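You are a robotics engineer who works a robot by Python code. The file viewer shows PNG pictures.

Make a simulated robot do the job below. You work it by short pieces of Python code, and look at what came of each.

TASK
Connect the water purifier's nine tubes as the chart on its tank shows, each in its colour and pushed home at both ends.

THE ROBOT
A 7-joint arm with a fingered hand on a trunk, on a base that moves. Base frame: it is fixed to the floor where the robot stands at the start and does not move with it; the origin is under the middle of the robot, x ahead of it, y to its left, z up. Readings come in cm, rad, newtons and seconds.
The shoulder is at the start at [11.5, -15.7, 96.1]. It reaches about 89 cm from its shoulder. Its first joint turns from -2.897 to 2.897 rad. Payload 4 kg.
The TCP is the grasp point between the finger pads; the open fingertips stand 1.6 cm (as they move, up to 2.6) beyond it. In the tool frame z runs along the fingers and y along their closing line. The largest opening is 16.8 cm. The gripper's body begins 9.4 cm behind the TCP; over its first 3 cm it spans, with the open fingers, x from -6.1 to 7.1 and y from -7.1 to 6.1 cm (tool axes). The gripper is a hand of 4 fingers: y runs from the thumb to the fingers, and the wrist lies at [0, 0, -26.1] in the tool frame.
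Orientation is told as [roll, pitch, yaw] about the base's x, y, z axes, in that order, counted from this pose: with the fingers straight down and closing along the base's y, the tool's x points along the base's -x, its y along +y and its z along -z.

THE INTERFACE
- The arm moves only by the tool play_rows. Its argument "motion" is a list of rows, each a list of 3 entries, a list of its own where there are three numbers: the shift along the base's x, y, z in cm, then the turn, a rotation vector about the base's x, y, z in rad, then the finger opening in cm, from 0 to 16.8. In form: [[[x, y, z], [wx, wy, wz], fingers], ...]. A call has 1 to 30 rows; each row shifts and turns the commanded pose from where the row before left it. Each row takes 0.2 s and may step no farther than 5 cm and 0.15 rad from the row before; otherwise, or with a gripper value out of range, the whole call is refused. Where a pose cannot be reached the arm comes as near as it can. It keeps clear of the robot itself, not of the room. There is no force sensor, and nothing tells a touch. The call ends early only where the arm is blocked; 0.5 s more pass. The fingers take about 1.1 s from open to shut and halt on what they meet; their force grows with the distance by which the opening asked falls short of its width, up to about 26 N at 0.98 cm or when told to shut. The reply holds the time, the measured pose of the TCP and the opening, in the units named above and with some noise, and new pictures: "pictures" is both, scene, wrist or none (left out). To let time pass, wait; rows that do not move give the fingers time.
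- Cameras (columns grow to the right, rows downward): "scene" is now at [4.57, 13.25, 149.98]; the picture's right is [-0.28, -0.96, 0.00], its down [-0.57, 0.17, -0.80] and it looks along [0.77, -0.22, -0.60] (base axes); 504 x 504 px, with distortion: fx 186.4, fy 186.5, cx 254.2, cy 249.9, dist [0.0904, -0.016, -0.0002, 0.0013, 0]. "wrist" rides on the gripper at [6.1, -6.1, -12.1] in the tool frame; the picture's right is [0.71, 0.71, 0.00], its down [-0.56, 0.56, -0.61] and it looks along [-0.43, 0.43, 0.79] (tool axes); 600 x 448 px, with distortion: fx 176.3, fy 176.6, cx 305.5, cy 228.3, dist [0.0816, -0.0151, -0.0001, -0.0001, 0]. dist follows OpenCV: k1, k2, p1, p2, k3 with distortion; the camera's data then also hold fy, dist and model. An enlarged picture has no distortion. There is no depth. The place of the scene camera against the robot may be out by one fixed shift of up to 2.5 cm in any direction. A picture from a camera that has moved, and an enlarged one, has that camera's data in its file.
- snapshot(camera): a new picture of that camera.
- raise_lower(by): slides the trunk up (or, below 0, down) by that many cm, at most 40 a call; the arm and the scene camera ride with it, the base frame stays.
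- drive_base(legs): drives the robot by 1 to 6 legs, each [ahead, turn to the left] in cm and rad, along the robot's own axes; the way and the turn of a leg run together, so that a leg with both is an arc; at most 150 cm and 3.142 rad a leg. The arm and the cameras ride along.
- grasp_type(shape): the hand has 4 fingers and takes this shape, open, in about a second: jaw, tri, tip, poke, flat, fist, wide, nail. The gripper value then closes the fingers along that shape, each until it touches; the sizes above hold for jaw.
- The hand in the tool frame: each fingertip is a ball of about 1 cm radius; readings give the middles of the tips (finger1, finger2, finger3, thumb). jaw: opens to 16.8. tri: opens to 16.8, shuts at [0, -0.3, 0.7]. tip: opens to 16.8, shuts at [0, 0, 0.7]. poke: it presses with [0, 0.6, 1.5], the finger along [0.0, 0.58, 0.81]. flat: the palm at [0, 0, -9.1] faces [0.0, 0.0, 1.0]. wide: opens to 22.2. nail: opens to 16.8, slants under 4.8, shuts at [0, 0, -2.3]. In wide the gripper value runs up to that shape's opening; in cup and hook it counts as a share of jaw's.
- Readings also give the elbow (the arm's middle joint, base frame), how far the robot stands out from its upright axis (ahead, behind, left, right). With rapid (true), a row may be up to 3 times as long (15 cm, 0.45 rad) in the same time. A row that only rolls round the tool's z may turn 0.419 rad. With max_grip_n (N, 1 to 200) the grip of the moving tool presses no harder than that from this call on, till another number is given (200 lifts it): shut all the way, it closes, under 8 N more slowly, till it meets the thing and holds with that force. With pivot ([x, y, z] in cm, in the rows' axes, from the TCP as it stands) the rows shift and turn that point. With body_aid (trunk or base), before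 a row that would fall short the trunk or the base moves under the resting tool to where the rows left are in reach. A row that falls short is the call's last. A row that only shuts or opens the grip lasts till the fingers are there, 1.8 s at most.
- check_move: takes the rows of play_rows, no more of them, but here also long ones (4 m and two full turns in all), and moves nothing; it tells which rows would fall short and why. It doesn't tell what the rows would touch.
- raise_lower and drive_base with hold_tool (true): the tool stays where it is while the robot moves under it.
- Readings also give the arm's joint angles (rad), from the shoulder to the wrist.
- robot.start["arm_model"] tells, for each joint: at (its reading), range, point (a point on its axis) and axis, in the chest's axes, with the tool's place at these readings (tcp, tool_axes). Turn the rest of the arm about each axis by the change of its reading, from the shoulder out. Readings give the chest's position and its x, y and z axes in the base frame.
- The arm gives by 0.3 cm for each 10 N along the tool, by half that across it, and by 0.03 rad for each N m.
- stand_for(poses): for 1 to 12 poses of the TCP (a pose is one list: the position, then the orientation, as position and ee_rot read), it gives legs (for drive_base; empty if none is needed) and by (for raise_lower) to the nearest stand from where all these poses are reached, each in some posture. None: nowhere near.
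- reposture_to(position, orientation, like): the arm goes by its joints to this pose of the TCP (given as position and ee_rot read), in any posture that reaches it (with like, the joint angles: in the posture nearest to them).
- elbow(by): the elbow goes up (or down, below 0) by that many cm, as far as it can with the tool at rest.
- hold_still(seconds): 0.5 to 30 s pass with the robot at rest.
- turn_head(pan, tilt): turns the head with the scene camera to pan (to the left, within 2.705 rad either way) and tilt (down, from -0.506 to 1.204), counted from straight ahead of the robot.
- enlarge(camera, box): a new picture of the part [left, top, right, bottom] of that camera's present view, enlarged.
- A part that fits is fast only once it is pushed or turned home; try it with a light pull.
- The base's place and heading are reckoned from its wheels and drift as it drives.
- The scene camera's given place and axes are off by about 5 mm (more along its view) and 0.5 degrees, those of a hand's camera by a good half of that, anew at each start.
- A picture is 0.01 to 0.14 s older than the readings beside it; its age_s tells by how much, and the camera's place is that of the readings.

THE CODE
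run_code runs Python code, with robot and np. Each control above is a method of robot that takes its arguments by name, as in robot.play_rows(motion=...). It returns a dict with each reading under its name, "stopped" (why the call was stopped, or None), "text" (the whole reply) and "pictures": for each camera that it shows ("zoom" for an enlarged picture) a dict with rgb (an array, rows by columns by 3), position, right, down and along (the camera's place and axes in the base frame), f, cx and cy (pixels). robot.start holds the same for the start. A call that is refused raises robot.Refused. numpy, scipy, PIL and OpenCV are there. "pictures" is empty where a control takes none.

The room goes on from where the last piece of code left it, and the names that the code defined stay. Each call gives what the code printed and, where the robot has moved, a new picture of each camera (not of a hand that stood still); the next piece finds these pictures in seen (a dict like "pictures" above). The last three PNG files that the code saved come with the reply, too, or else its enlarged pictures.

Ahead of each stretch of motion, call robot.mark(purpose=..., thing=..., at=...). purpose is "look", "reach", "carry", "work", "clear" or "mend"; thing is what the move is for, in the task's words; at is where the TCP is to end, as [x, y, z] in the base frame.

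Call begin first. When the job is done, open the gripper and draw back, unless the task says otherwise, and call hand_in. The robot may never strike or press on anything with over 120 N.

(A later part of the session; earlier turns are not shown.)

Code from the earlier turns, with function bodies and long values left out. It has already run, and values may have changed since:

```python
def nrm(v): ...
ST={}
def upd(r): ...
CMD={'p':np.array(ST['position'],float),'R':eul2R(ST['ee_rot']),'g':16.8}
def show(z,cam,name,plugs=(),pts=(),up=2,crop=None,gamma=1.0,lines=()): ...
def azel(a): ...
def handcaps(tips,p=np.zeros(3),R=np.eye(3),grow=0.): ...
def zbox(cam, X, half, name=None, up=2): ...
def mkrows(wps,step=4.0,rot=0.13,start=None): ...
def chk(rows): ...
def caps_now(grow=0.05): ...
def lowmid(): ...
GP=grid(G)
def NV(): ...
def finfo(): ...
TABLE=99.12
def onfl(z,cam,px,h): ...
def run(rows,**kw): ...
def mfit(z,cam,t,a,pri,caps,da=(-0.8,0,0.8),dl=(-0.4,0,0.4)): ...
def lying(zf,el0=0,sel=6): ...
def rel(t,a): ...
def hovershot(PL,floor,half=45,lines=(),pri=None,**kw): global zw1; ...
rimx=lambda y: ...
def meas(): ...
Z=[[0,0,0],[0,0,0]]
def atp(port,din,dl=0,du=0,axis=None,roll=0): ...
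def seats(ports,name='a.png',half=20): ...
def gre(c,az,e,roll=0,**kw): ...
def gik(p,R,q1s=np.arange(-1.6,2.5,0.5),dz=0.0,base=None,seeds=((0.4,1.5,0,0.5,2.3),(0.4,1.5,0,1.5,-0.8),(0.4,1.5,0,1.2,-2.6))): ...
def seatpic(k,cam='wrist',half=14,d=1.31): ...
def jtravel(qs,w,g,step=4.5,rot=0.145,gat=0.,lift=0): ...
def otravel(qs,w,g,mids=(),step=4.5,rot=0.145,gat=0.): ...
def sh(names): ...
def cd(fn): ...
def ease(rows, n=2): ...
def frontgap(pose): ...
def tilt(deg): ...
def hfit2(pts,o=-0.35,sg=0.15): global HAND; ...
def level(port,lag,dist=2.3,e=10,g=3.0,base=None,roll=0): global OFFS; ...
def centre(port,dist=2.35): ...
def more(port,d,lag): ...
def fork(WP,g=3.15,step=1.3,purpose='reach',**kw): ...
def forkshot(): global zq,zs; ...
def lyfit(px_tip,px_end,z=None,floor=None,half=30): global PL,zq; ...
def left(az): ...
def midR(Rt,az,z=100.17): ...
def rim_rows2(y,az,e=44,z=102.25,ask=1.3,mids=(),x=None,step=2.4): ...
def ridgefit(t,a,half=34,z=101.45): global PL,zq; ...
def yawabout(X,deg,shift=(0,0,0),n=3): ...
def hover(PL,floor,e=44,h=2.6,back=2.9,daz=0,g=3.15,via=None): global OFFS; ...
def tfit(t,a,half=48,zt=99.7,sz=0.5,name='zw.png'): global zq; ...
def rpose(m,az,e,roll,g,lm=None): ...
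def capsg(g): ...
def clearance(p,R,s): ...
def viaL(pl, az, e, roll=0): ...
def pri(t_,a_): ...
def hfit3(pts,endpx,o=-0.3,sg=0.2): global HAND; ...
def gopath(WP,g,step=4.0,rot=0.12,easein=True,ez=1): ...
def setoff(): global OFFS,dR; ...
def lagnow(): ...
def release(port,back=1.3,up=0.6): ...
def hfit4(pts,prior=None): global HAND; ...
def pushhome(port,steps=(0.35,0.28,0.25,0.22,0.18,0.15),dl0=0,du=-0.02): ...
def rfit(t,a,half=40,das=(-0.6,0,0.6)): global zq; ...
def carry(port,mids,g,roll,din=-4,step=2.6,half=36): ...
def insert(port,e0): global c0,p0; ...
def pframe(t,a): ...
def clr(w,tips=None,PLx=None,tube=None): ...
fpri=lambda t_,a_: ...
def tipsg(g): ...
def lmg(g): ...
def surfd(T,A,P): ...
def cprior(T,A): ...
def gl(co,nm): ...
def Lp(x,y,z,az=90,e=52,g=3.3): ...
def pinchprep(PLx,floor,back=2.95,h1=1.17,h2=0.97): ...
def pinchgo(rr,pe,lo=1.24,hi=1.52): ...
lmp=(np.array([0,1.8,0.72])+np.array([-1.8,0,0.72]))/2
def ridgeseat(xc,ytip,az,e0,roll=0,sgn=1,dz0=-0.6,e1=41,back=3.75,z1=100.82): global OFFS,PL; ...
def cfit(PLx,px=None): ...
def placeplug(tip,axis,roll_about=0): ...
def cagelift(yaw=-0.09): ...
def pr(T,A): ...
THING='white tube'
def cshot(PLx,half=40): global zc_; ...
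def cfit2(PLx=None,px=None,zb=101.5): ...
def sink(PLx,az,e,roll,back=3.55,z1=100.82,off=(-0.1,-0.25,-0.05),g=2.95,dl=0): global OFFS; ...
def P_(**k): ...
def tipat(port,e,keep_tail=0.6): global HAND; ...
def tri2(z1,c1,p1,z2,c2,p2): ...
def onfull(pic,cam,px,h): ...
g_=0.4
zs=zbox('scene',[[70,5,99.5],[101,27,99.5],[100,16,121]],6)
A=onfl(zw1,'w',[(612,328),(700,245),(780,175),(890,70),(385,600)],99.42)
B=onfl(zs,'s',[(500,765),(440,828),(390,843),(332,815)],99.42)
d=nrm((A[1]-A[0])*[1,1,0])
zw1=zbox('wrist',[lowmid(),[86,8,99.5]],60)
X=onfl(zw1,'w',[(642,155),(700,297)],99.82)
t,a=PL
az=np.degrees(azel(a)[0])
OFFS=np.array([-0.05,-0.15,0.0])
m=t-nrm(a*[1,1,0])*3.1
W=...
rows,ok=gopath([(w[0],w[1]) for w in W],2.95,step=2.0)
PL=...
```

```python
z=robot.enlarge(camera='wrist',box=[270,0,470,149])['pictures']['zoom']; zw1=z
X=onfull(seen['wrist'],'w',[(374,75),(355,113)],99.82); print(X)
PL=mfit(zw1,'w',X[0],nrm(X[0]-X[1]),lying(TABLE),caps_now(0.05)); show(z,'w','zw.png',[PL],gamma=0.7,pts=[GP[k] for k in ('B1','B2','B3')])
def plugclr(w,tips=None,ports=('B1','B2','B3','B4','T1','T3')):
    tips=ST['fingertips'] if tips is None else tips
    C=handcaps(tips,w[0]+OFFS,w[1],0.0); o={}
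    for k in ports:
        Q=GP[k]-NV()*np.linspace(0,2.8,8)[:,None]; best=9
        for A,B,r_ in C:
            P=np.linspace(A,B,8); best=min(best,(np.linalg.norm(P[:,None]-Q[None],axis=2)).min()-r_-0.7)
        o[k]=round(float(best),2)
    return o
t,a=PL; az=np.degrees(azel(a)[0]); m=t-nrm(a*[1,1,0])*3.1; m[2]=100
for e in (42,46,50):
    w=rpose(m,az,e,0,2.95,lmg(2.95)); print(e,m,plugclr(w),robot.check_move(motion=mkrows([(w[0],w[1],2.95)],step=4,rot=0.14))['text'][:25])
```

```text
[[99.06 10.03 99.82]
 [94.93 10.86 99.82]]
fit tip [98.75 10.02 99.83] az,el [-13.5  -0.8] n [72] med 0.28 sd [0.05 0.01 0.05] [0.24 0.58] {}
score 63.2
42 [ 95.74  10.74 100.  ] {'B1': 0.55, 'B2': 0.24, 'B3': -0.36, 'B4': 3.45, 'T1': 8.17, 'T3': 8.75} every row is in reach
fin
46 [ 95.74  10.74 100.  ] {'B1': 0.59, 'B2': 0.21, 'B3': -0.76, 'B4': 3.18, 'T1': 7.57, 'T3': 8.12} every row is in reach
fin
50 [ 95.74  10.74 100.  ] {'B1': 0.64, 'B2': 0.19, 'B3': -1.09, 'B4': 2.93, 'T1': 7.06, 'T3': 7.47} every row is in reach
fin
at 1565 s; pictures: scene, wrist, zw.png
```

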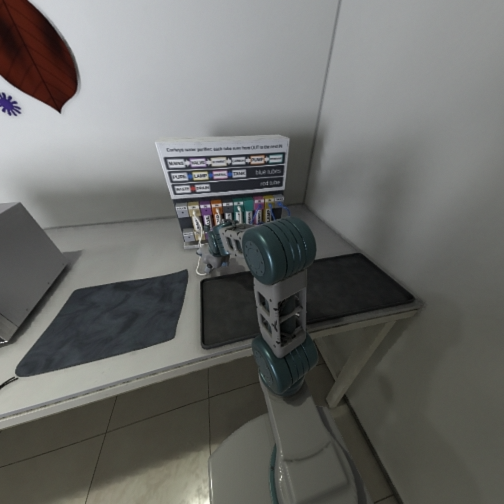

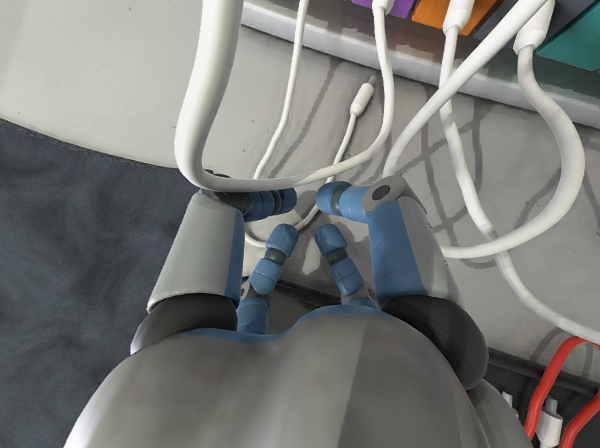

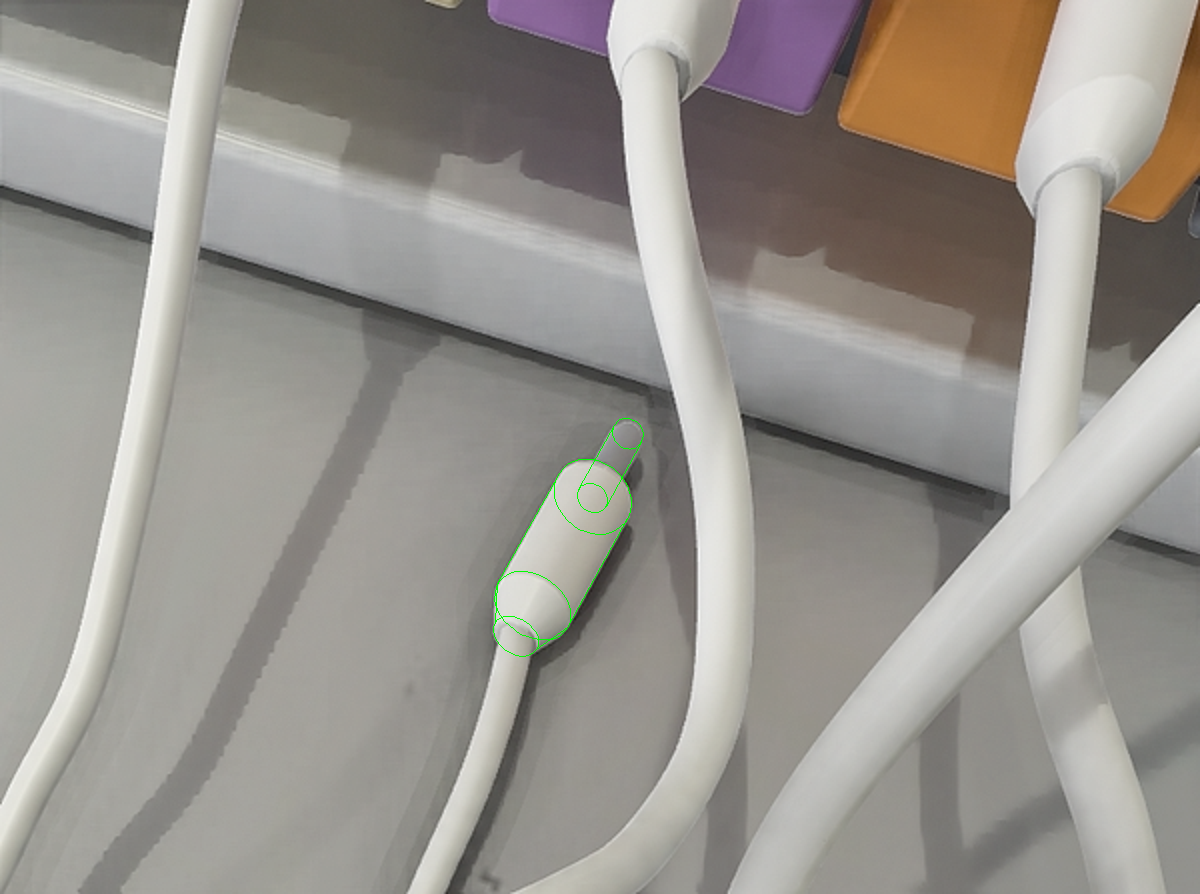

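```python
OFFS=np.array([-0.05,-0.1,0.0]); g_=2.6
W=[rpose((84.5,12.6,101.9),4,47,0,g_,lmg(g_)),rpose((88.5,12.1,101.3),-4,43,-2,g_,lmg(g_)),rpose((92.3,11.4,101.0),-8,42,-3,g_,lmg(g_))]
rows,ok=gopath([(w[0],w[1]) for w in W],g_,step=1.4); print(ok,len(rows))
if ok:
    robot.mark(purpose='reach',thing=THING,at=W[-1][0].tolist()); run(rows,max_grip_n=8); finfo(); PL2=hovershot(PL,TABLE,half=60)
zs=zbox('scene',[[78,0,99.5],[101,27,99.5],[100,16,124]],6); show(zs,'s','zs.png',gamma=0.7)
```

```text
11 rows: every row is in reach
True 11
t 1567.5 stop None cmd [ 92.94  11.51 102.66] read-cmd [-0.18 -0.29  0.05] g 2.47 q [-0.18 -0.2   0.43  1.75  0.43  0.19  2.6 ]
   err [-0.23 -0.23 -0.02] [-0.01 -0.   -0.  ]
g 2.47 tips(u,w,z): cam side [ 1.52 -1.55  0.71] [1.62 1.62 0.76] far side [-1.53 -1.47  0.71] [-1.57  1.5   0.62] z world [103.39 101.12 100.97 103.24]
fit tip [ 98.02  10.2  100.26] az,el [-14.   7.] n [43] med 0.43 sd [0.03 0.02 0.08] [0.46 1.28] {}
score 30.4
back,left,up [ 5.8  -0.36  1.5 ]
at 1568 s; pictures: scene, wrist, zw.png, zs.png
```

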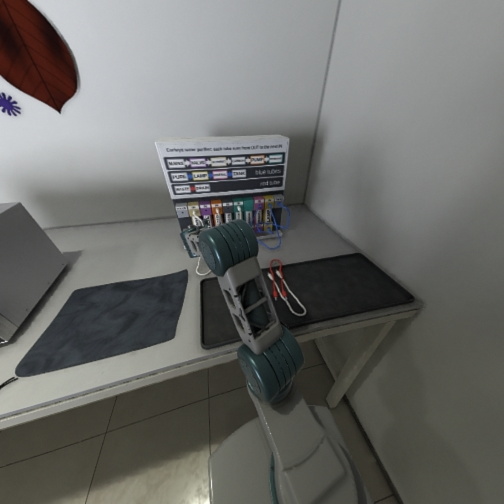

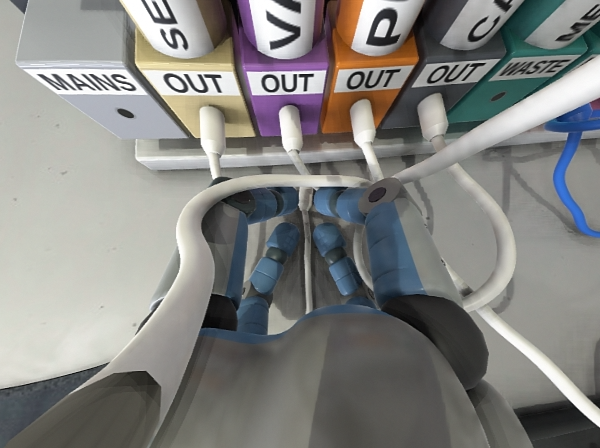

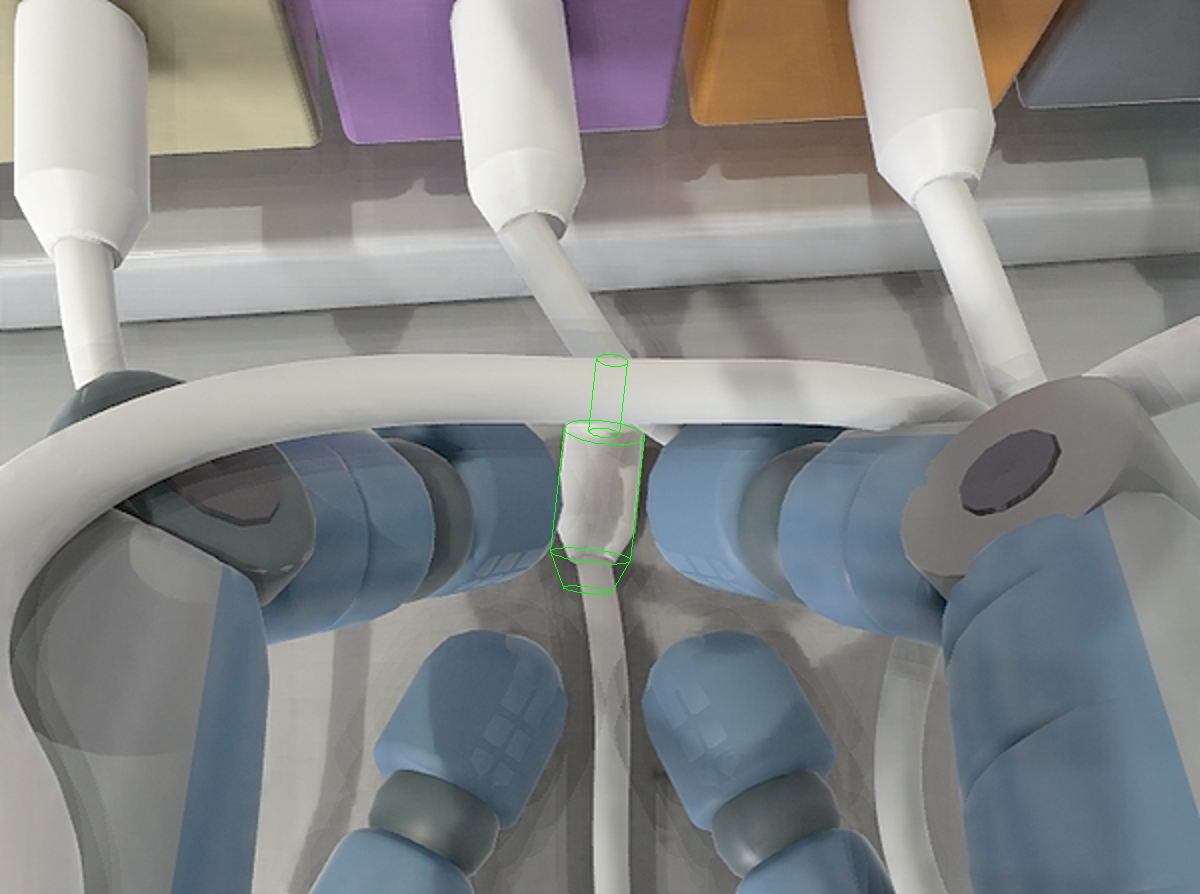

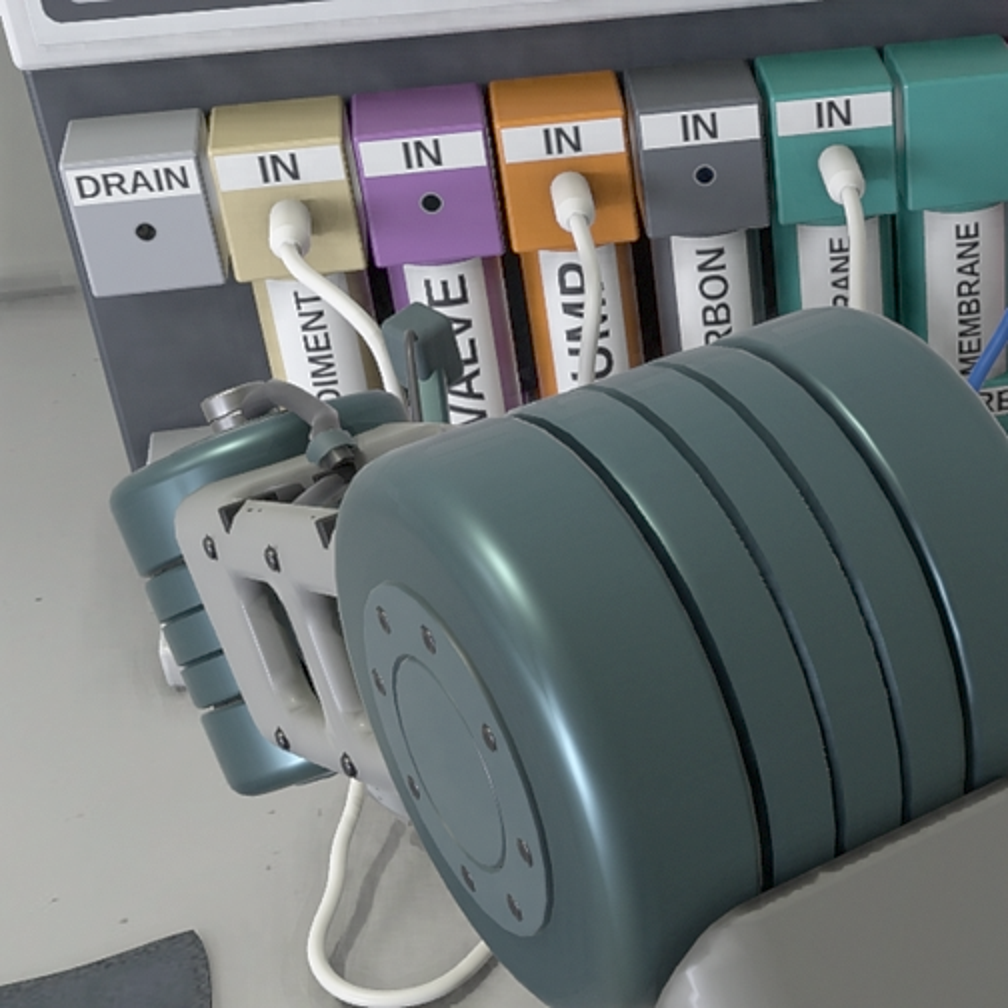

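```python
X=onfl(zw1,'w',[(596,560)],99.82); print(X, PL[0]-4.11*PL[1])
t,a=PL; t=t+(X[0]-(t-4.11*a))*[0.5,1,0]; PL=(t,a); m=t-nrm(a*[1,1,0])*3.15; m[2]=100.15
OFFS=meas()[0]-CMD['p']; g_=2.9
w=rpose(m,-10,40,-2,g_,lmg(g_)); print(m,plugclr(w))
w1=rpose(m*0.45+lowmid()*0.55-[0,0,0.35],-9,40.5,-2.5,g_,lmg(g_))
run(mkrows([(w1[0],w1[1],g_)],step=0.6),max_grip_n=8)
if np.linalg.norm(meas()[0]-CMD['p']-OFFS)<0.3:
    run(mkrows([(w[0],w[1],g_)],step=0.5),max_grip_n=8); finfo(); print(lowmid(),rel(*PL))
zw1=zbox('wrist',[PL[0]-PL[1]*2.5],55); show(zw1,'w','zw.png',[PL],gamma=0.6)
```

```text
[[94.56 10.96 99.82]] [94.76 10.97 99.88]
[ 95.59  10.74 100.15] {'B1': 0.47, 'B2': 0.43, 'B3': -0.06, 'B4': 3.82, 'T1': 8.61, 'T3': 8.82}
t 1568.7 stop None cmd [ 94.55  11.26 102.06] read-cmd [-0.   -0.18  0.07] g 3.1 q [-0.18 -0.19  0.48  1.7   0.43  0.17  2.61]
   err [ 0.01 -0.32  0.17] [-0.01 -0.   -0.  ]
at 1569 s; pictures: scene, wrist, zw.png
```

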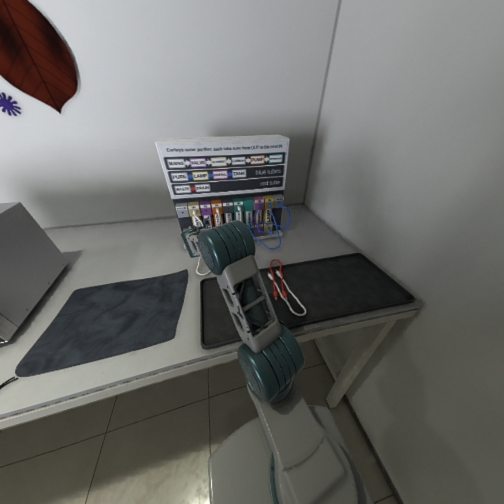

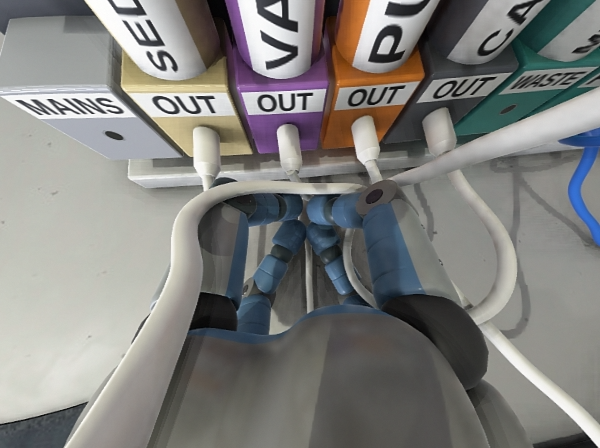

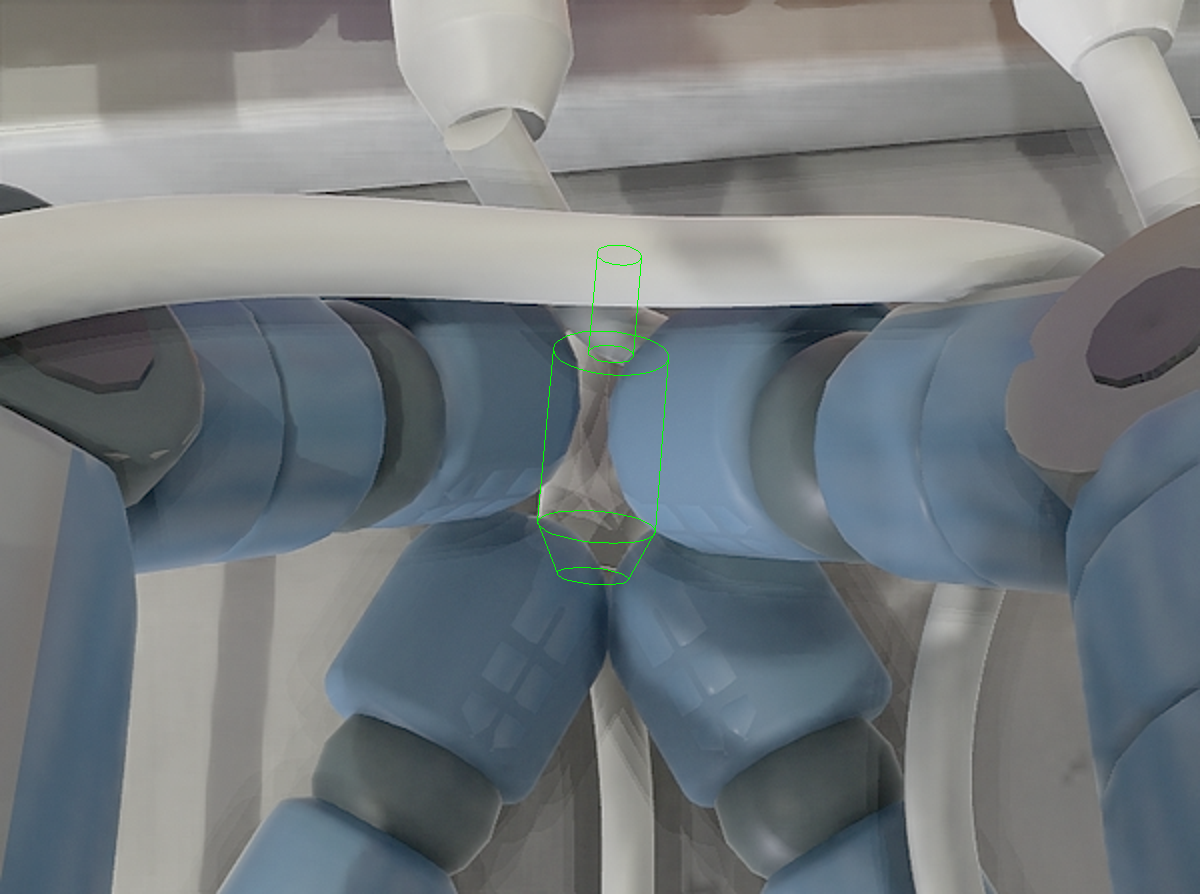

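```python
upd(robot.hold_still(seconds=0.5)); finfo(); print(lowmid(),rel(*PL),(meas()[0]-CMD['p']).round(2))
zw1=zbox('wrist',[PL[0]-PL[1]*2.5],55); show(zw1,'w','zw.png',[PL],gamma=0.6)
```

```text
g 2.53 tips(u,w,z): cam side [ 1.28 -1.2   0.37] [1.45 1.44 0.59] far side [-1.39 -1.34  0.47] [-1.24  1.24  0.42] z world [102.91 100.82 100.84 102.76]
[ 93.88  11.14 100.83] [ 4.93 -0.01  0.94] [-0.15 -0.08  0.05]
at 1570 s; pictures: scene, wrist, zw.png
```

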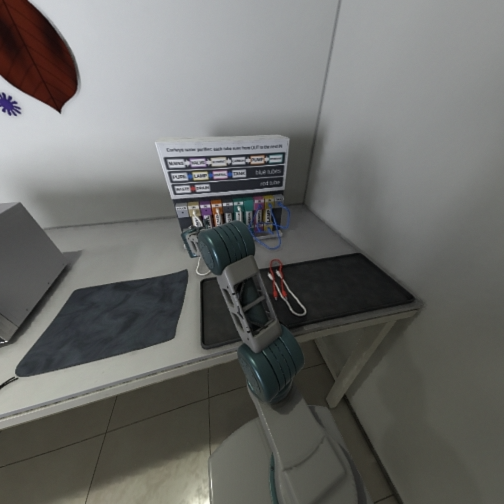

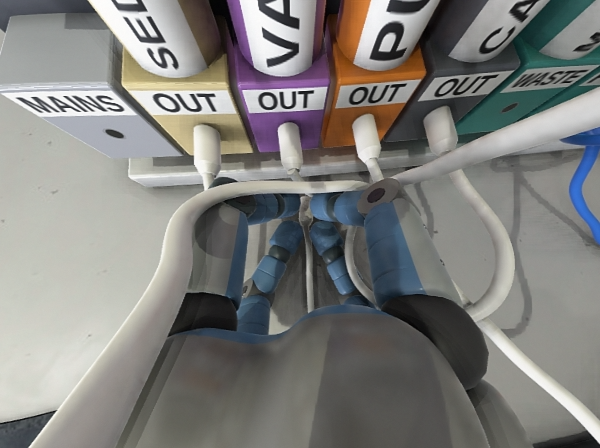

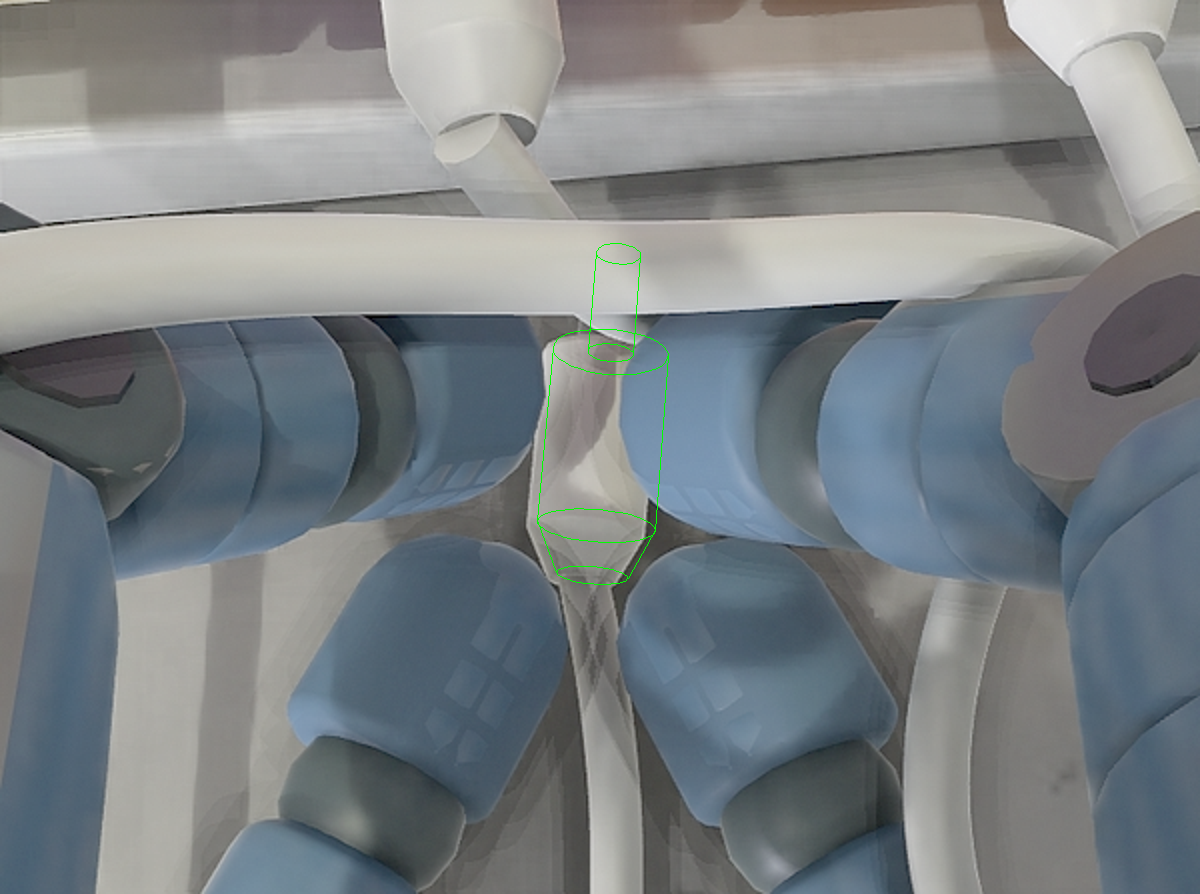

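```python
run([Z+[3.35],Z+[3.35]],max_grip_n=200,quiet=True); finfo(); print(lowmid(),rel(*PL),(meas()[0]-CMD['p']).round(2))
zw1=zbox('wrist',[PL[0]-PL[1]*2.5],55); show(zw1,'w','zw.png',[PL],gamma=0.6)
```

```text
g 3.47 tips(u,w,z): cam side [ 1.89 -1.85  0.58] [1.96 1.96 0.62] far side [-1.87 -1.82  0.58] [-1.83  1.82  0.57] z world [103.17 100.32 100.16 103.  ]
[ 93.65  11.2  100.24] [ 5.16 -0.01  0.34] [-0.14 -0.08 -0.05]
at 1571 s; pictures: scene, wrist, zw.png
```

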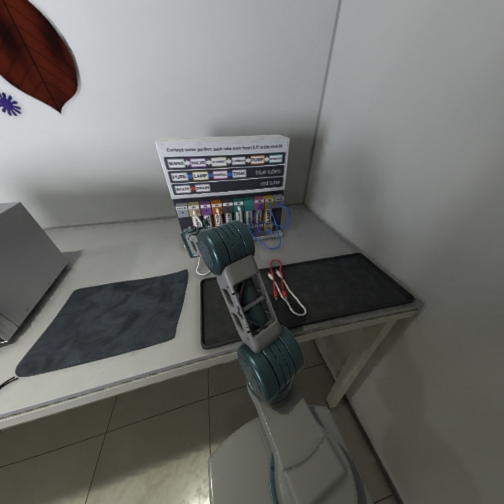

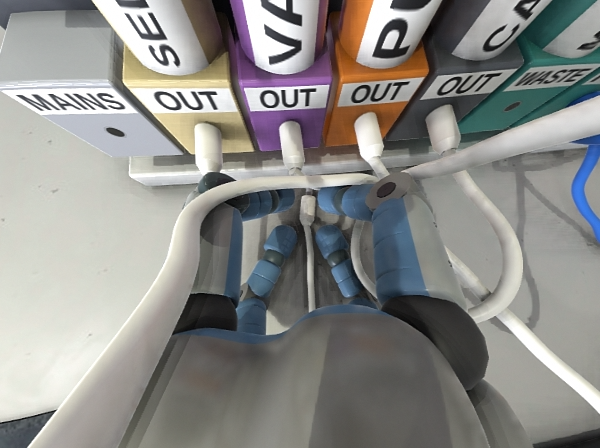

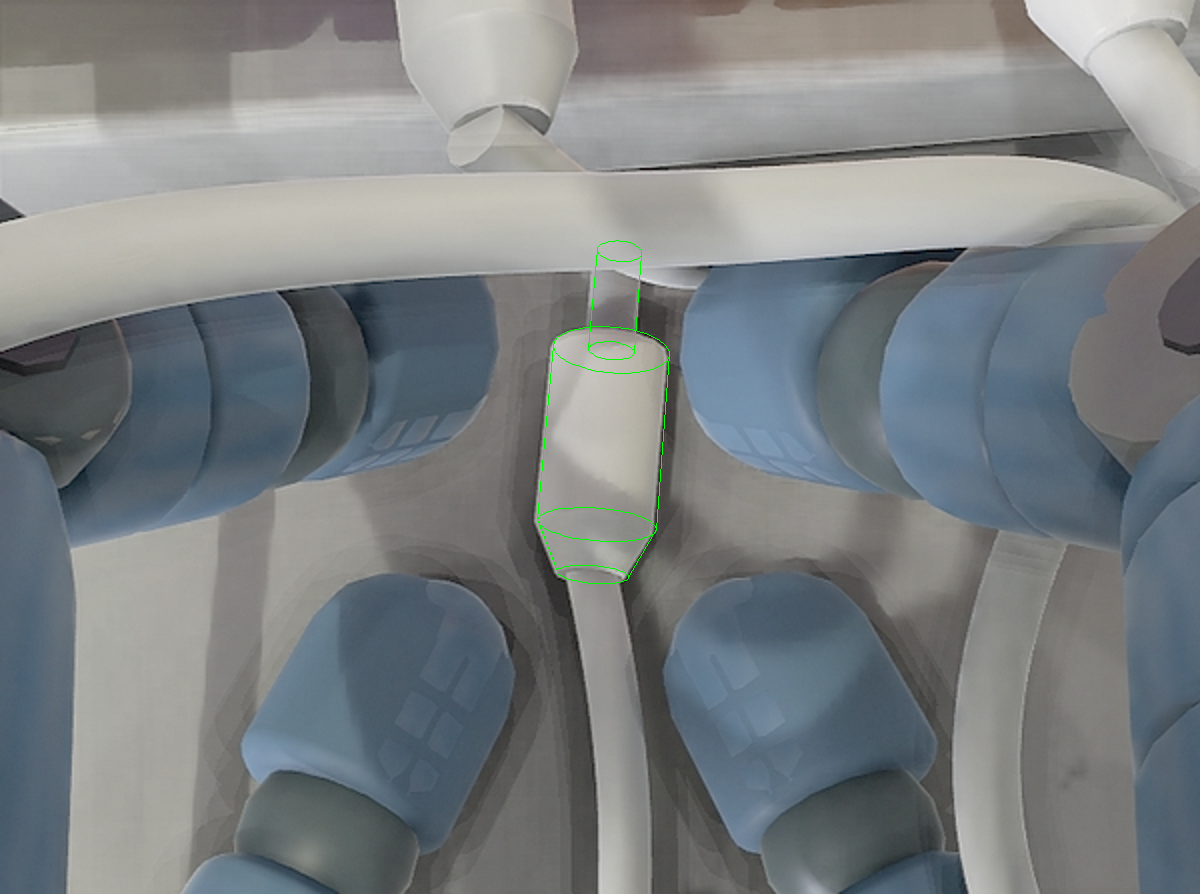

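```python
OFFS=meas()[0]-CMD['p']; g_=2.9; t,a=PL; m=t-nrm(a*[1,1,0])*3.25; m[2]=100.02
w=rpose(m,-10,40,-2,g_,lmg(g_)); rows=mkrows([(w[0],w[1],g_)],step=0.4)
for r_ in rows: r_[2]=g_
run(rows,max_grip_n=200); finfo(); print(lowmid(),rel(*PL))
zw1=zbox('wrist',[PL[0]-PL[1]*2.5],60); show(zw1,'w','zw.png',[PL],gamma=0.6)
```

```text
t 1572.4 stop None cmd [ 96.23  10.81 101.83] read-cmd [-0.09  0.03  0.07] g 2.52 q [-0.17 -0.17  0.54  1.63  0.43  0.16  2.62]
   err [-0.14 -0.05  0.13] [-0.01 -0.01  0.01]
g 2.52 tips(u,w,z): cam side [ 1.17 -1.11  0.41] [1.32 1.46 0.59] far side [-1.27 -1.32  0.45] [-1.23  1.32  0.5 ] z world [102.65 100.75 100.64 102.54]
[ 95.66  10.78 100.7 ] [3.11 0.06 0.83]
at 1572 s; pictures: scene, wrist, zw.png
```

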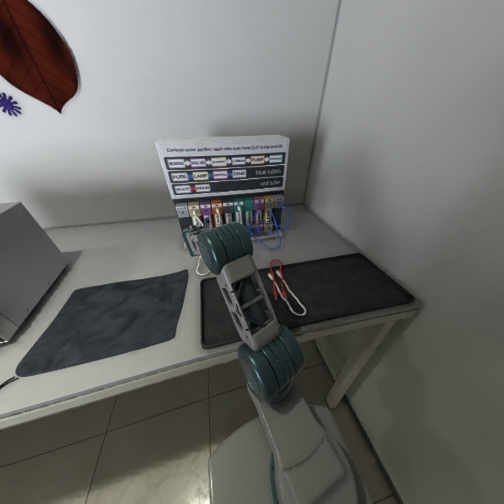

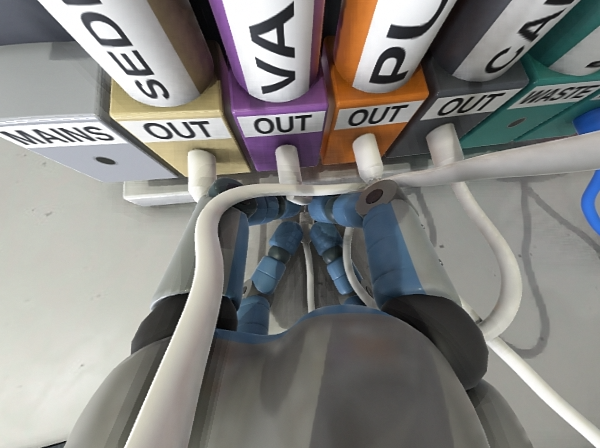

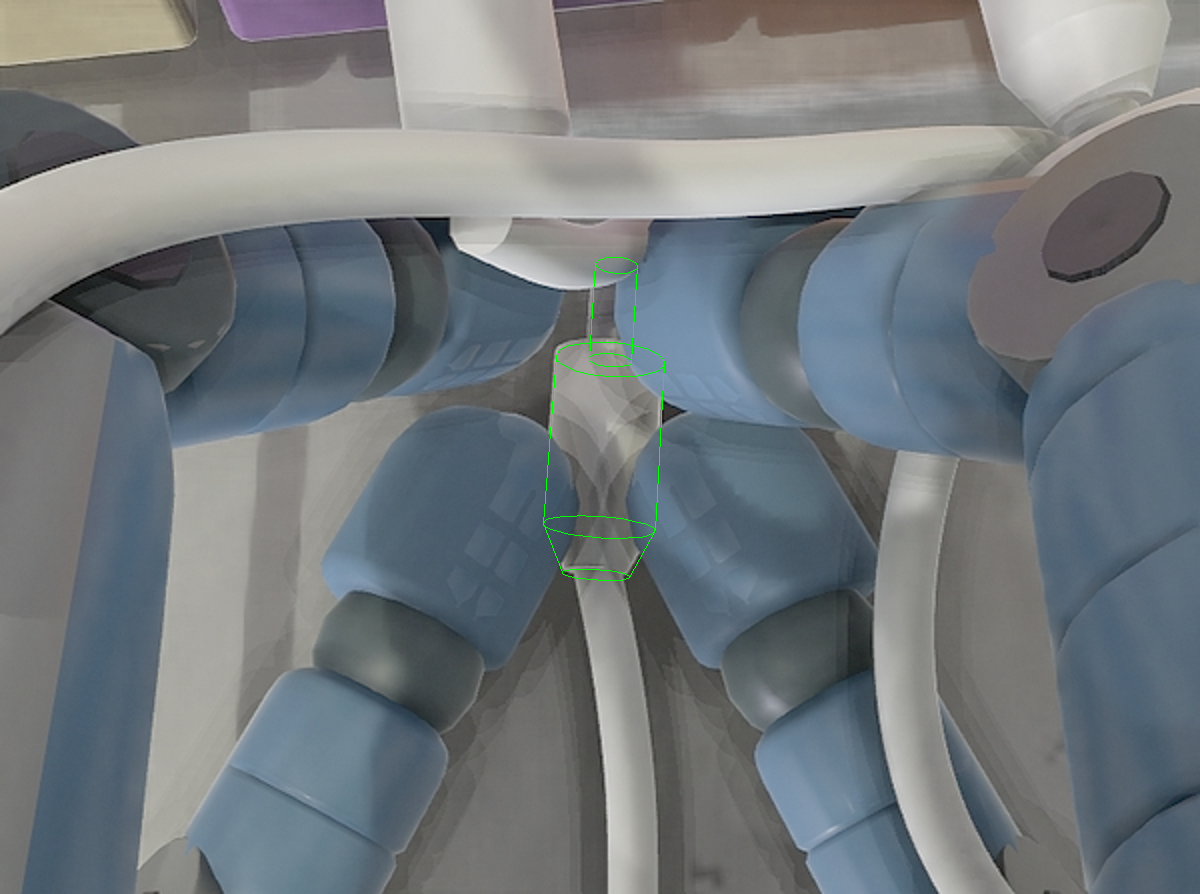

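```python
finfo()
run([[[0,0,-0.3],[0,0,0],2.9],[[-0.03,0,-0.3],[0,0,0],2.9],[[0,0,-0.2],[0,0,0],2.9]],max_grip_n=200,quiet=True); finfo(); print(lowmid(),rel(*PL),(meas()[0]-CMD['p']).round(2))
zw1=zbox('wrist',[PL[0]-PL[1]*2.5],45); show(zw1,'w','zw.png',[PL],gamma=0.6)
```

```text
g 2.52 tips(u,w,z): cam side [ 1.17 -1.11  0.41] [1.32 1.46 0.59] far side [-1.27 -1.32  0.45] [-1.23  1.32  0.5 ] z world [102.65 100.75 100.64 102.54]
g 2.39 tips(u,w,z): cam side [ 1.23 -1.17  0.43] [1.44 1.44 0.73] far side [-1.37 -1.39  0.58] [-1.43  1.39  0.64] z world [102.26 100.16  99.96 102.12]
[ 95.79  10.91 100.06] [3.   0.21 0.19] [0.01 0.08 0.5 ]
at 1573 s; pictures: scene, wrist, zw.png
```

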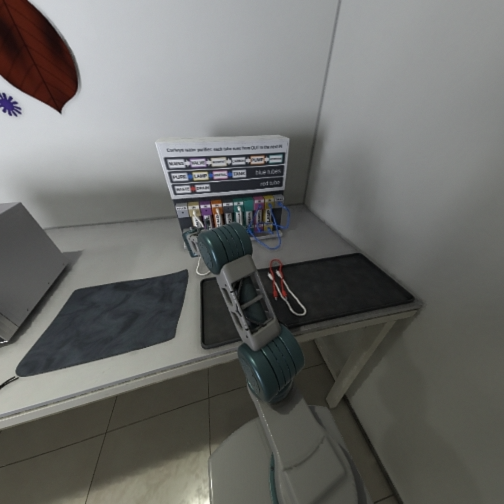

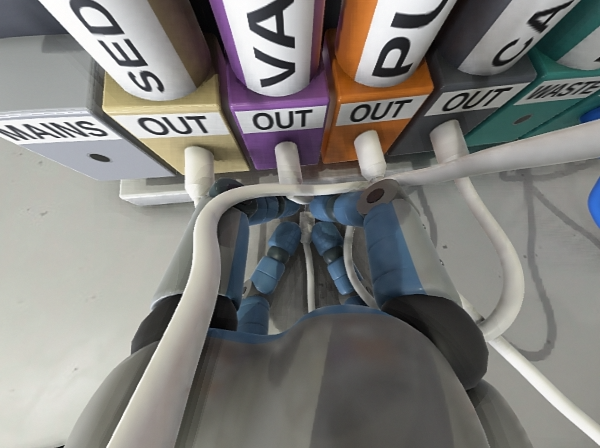

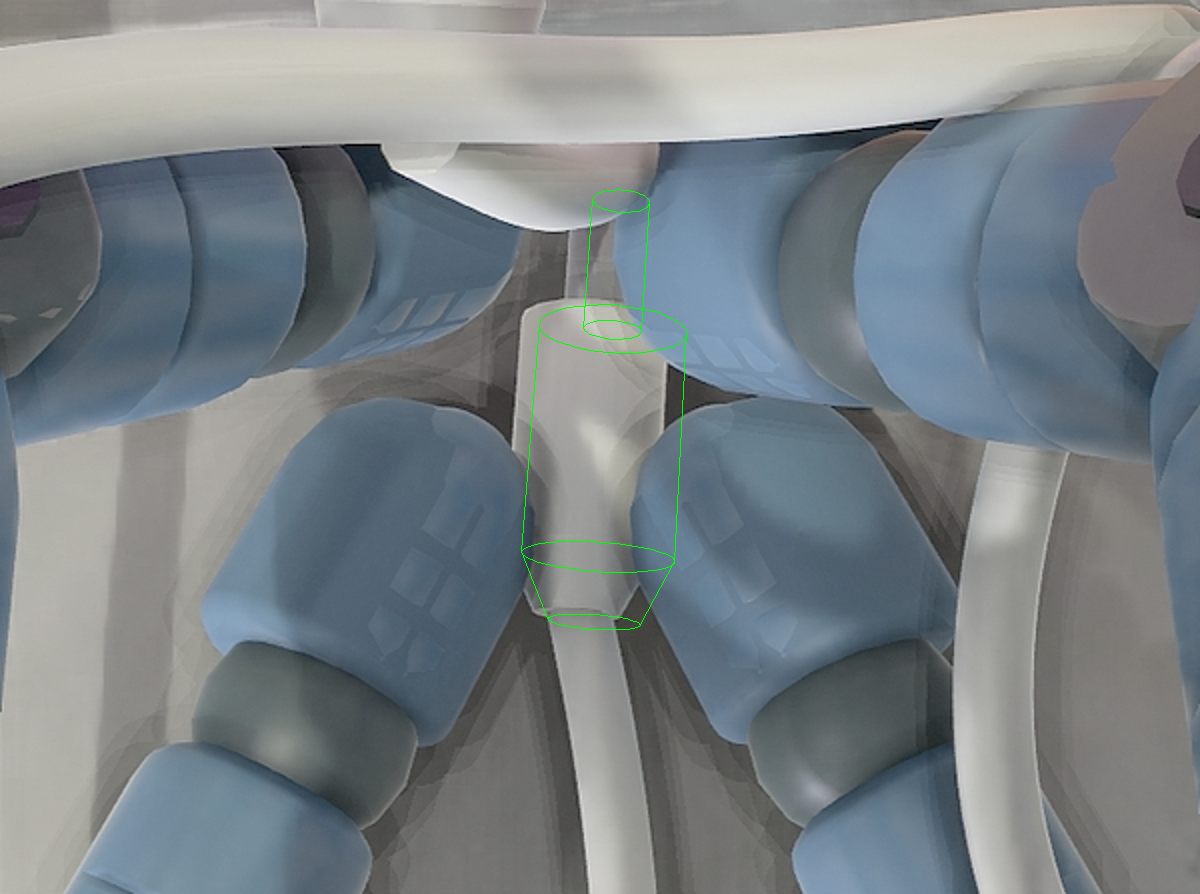

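```python
OFFS=np.array([-0.05,-0.05,0.05])
W=[rpose((95.2,10.95,100.7),-10,40,-2,1.3,lmp),rpose((92,11.5,101.2),-9,41,-2,1.3,lmp),rpose((86,12.6,102.8),-4,43,0,1.3,lmp),rpose((80,14.5,106.5),4,45,0,1.3,lmp)]
run([[[0,0,0.15],[0,0,0],2.9]],max_grip_n=200,quiet=True)
rr,ok=gopath([(CMD['p']+[0,0,0.7],CMD['R'])]+[(w[0],w[1]) for w in W[1:]],1.3,step=1.7,rot=0.1); print(ok,len(rr))
if ok:
    robot.mark(purpose='carry',thing=THING,at=W[-1][0].tolist())
    run([Z+[1.3]]*2+rr,max_grip_n=8); finfo(); print(lowmid())
zw1=zbox('wrist',[lowmid()],45); show(zw1,'w','zw.png',gamma=0.6)
zs=zbox('scene',[[70,0,99.5],[101,27,99.5],[100,16,124]],6); show(zs,'s','zs.png',gamma=0.7)
```

```text
14 rows: every row is in reach
True 14
t 1577.4 stop None cmd [ 80.44  14.58 107.86] read-cmd [ 0.02 -0.37  0.04] g 2.11 q [-0.13 -0.33 -0.09  2.18  0.3   0.29  2.56]
   err [-0.03 -0.36 -0.14] [-0.01 -0.   -0.  ]
g 2.11 tips(u,w,z): cam side [ 0.7  -0.8   0.21] [0.94 0.78 0.31] far side [-1.22 -1.21  0.62] [-1.25  1.28  0.54] z world [108.09 106.44 106.46 108.18]
[ 79.96  14.21 106.45]
at 1579 s; pictures: scene, wrist, zw.png, zs.png
```

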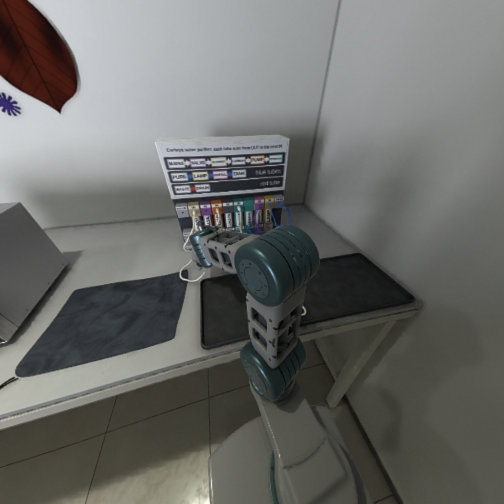

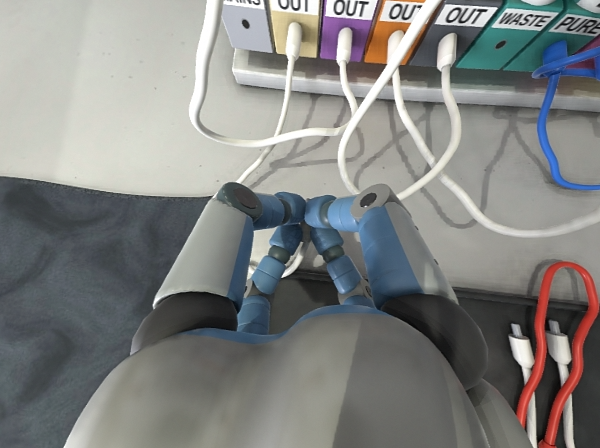

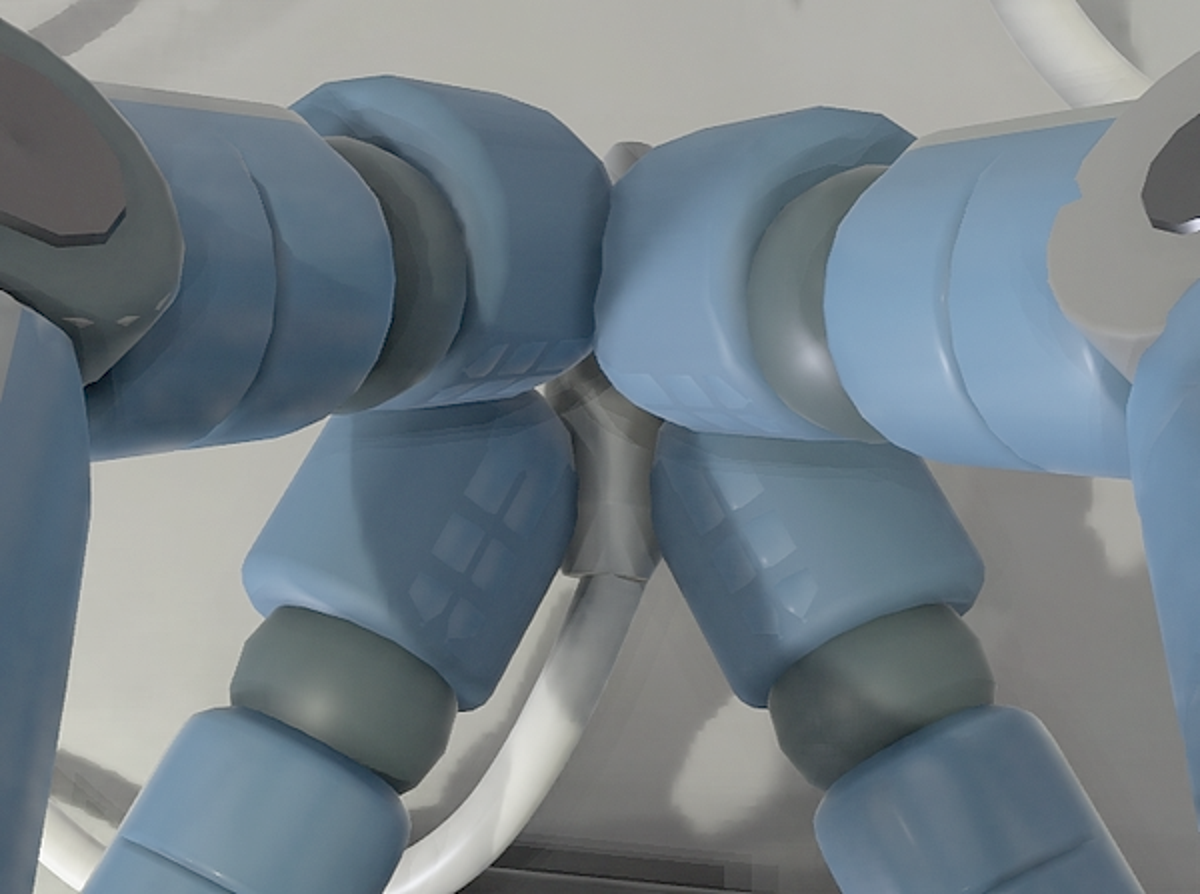

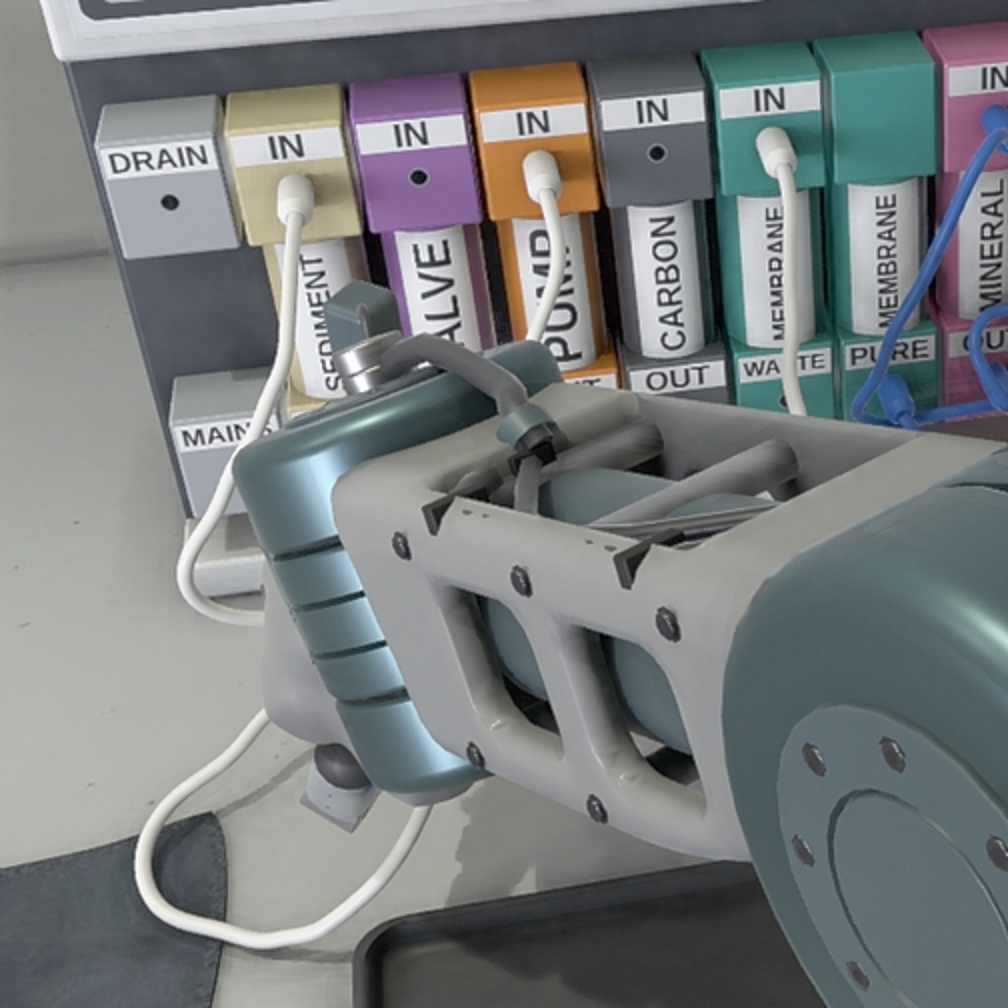

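```python
for y in (14,8,2,-4):
    o=[]
    for az,roll in ((-70,6),(-80,8),(-88,10),(-88,0)):
        w=rpose((75.1,y,100.9),az,45,roll,2.95,lmg(2.95)); o.append((az,roll,'every row' in robot.check_move(motion=mkrows([(w[0],w[1],2.95)],step=4,rot=0.14))['text']))
    print(y,o)
finfo()
```

```text
14 [(-70, 6, True), (-80, 8, True), (-88, 10, False), (-88, 0, False)]
8 [(-70, 6, True), (-80, 8, True), (-88, 10, True), (-88, 0, False)]
2 [(-70, 6, True), (-80, 8, True), (-88, 10, True), (-88, 0, True)]
-4 [(-70, 6, True), (-80, 8, True), (-88, 10, True), (-88, 0, True)]
g 2.11 tips(u,w,z): cam side [ 0.7  -0.8   0.21] [0.94 0.78 0.31] far side [-1.22 -1.21  0.62] [-1.25  1.28  0.54] z world [108.09 106.44 106.46 108.18]
at 1582 s; pictures: scene, wrist
```

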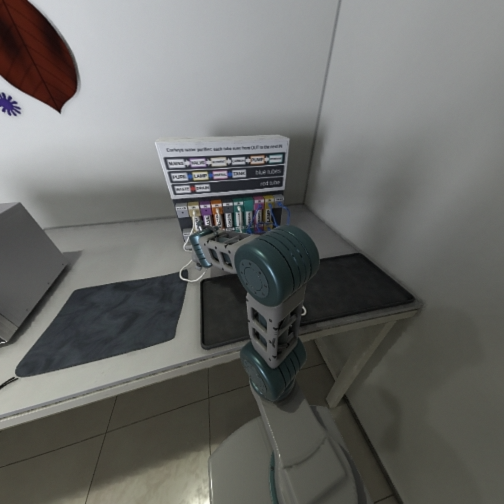

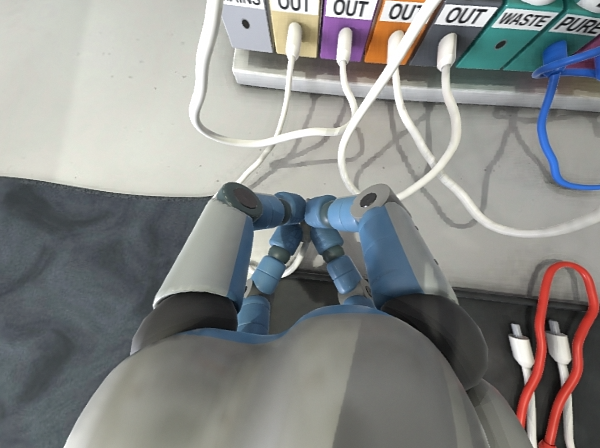

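```python
OFFS=np.array([-0.05,-0.2,-0.05])
W=[rpose((78,13.2,105.6),-25,46,2,1.3,lmp),rpose((76,11.3,104.3),-60,46,6,1.3,lmp),rpose((75.15,9.3,102.9),-86,46,9,1.3,lmp)]
rr,ok=gopath([(w[0],w[1]) for w in W],1.3,step=1.7,rot=0.13); print(ok,len(rr))
if ok:
    robot.mark(purpose='carry',thing=THING,at=W[-1][0].tolist())
    run(rr,max_grip_n=8); finfo(); print(lowmid())
zc_=zbox('wrist',[lowmid()],45); show(zc_,'w','zw.png',gamma=0.6,lines=[[[rimx(y)+0.08,y,100.75] for y in (2,8,14,17)]])
zs=zbox('scene',[[70,-5,99.5],[101,30,99.5]],6); show(zs,'s','zs.png',gamma=0.7)
```

```text
16 rows: every row is in reach
True 16
t 1587.6 stop None cmd [ 75.01   9.07 104.33] read-cmd [-0.1  -0.46 -0.26] g 1.52 q [-1.04  0.61  0.81  1.08  1.46  0.81  3.03]
   err [-0.14 -0.49 -0.15] [-0.    0.01  0.01]
g 1.52 tips(u,w,z): cam side [ 0.93 -0.95  0.52] [0.98 1.14 0.5 ] far side [-0.91 -0.89  0.47] [-0.93  0.95  0.55] z world [104.32 103.1  103.31 104.68]
[ 75.03   8.9  103.2 ]
at 1588 s; pictures: scene, wrist, zw.png, zs.png
```

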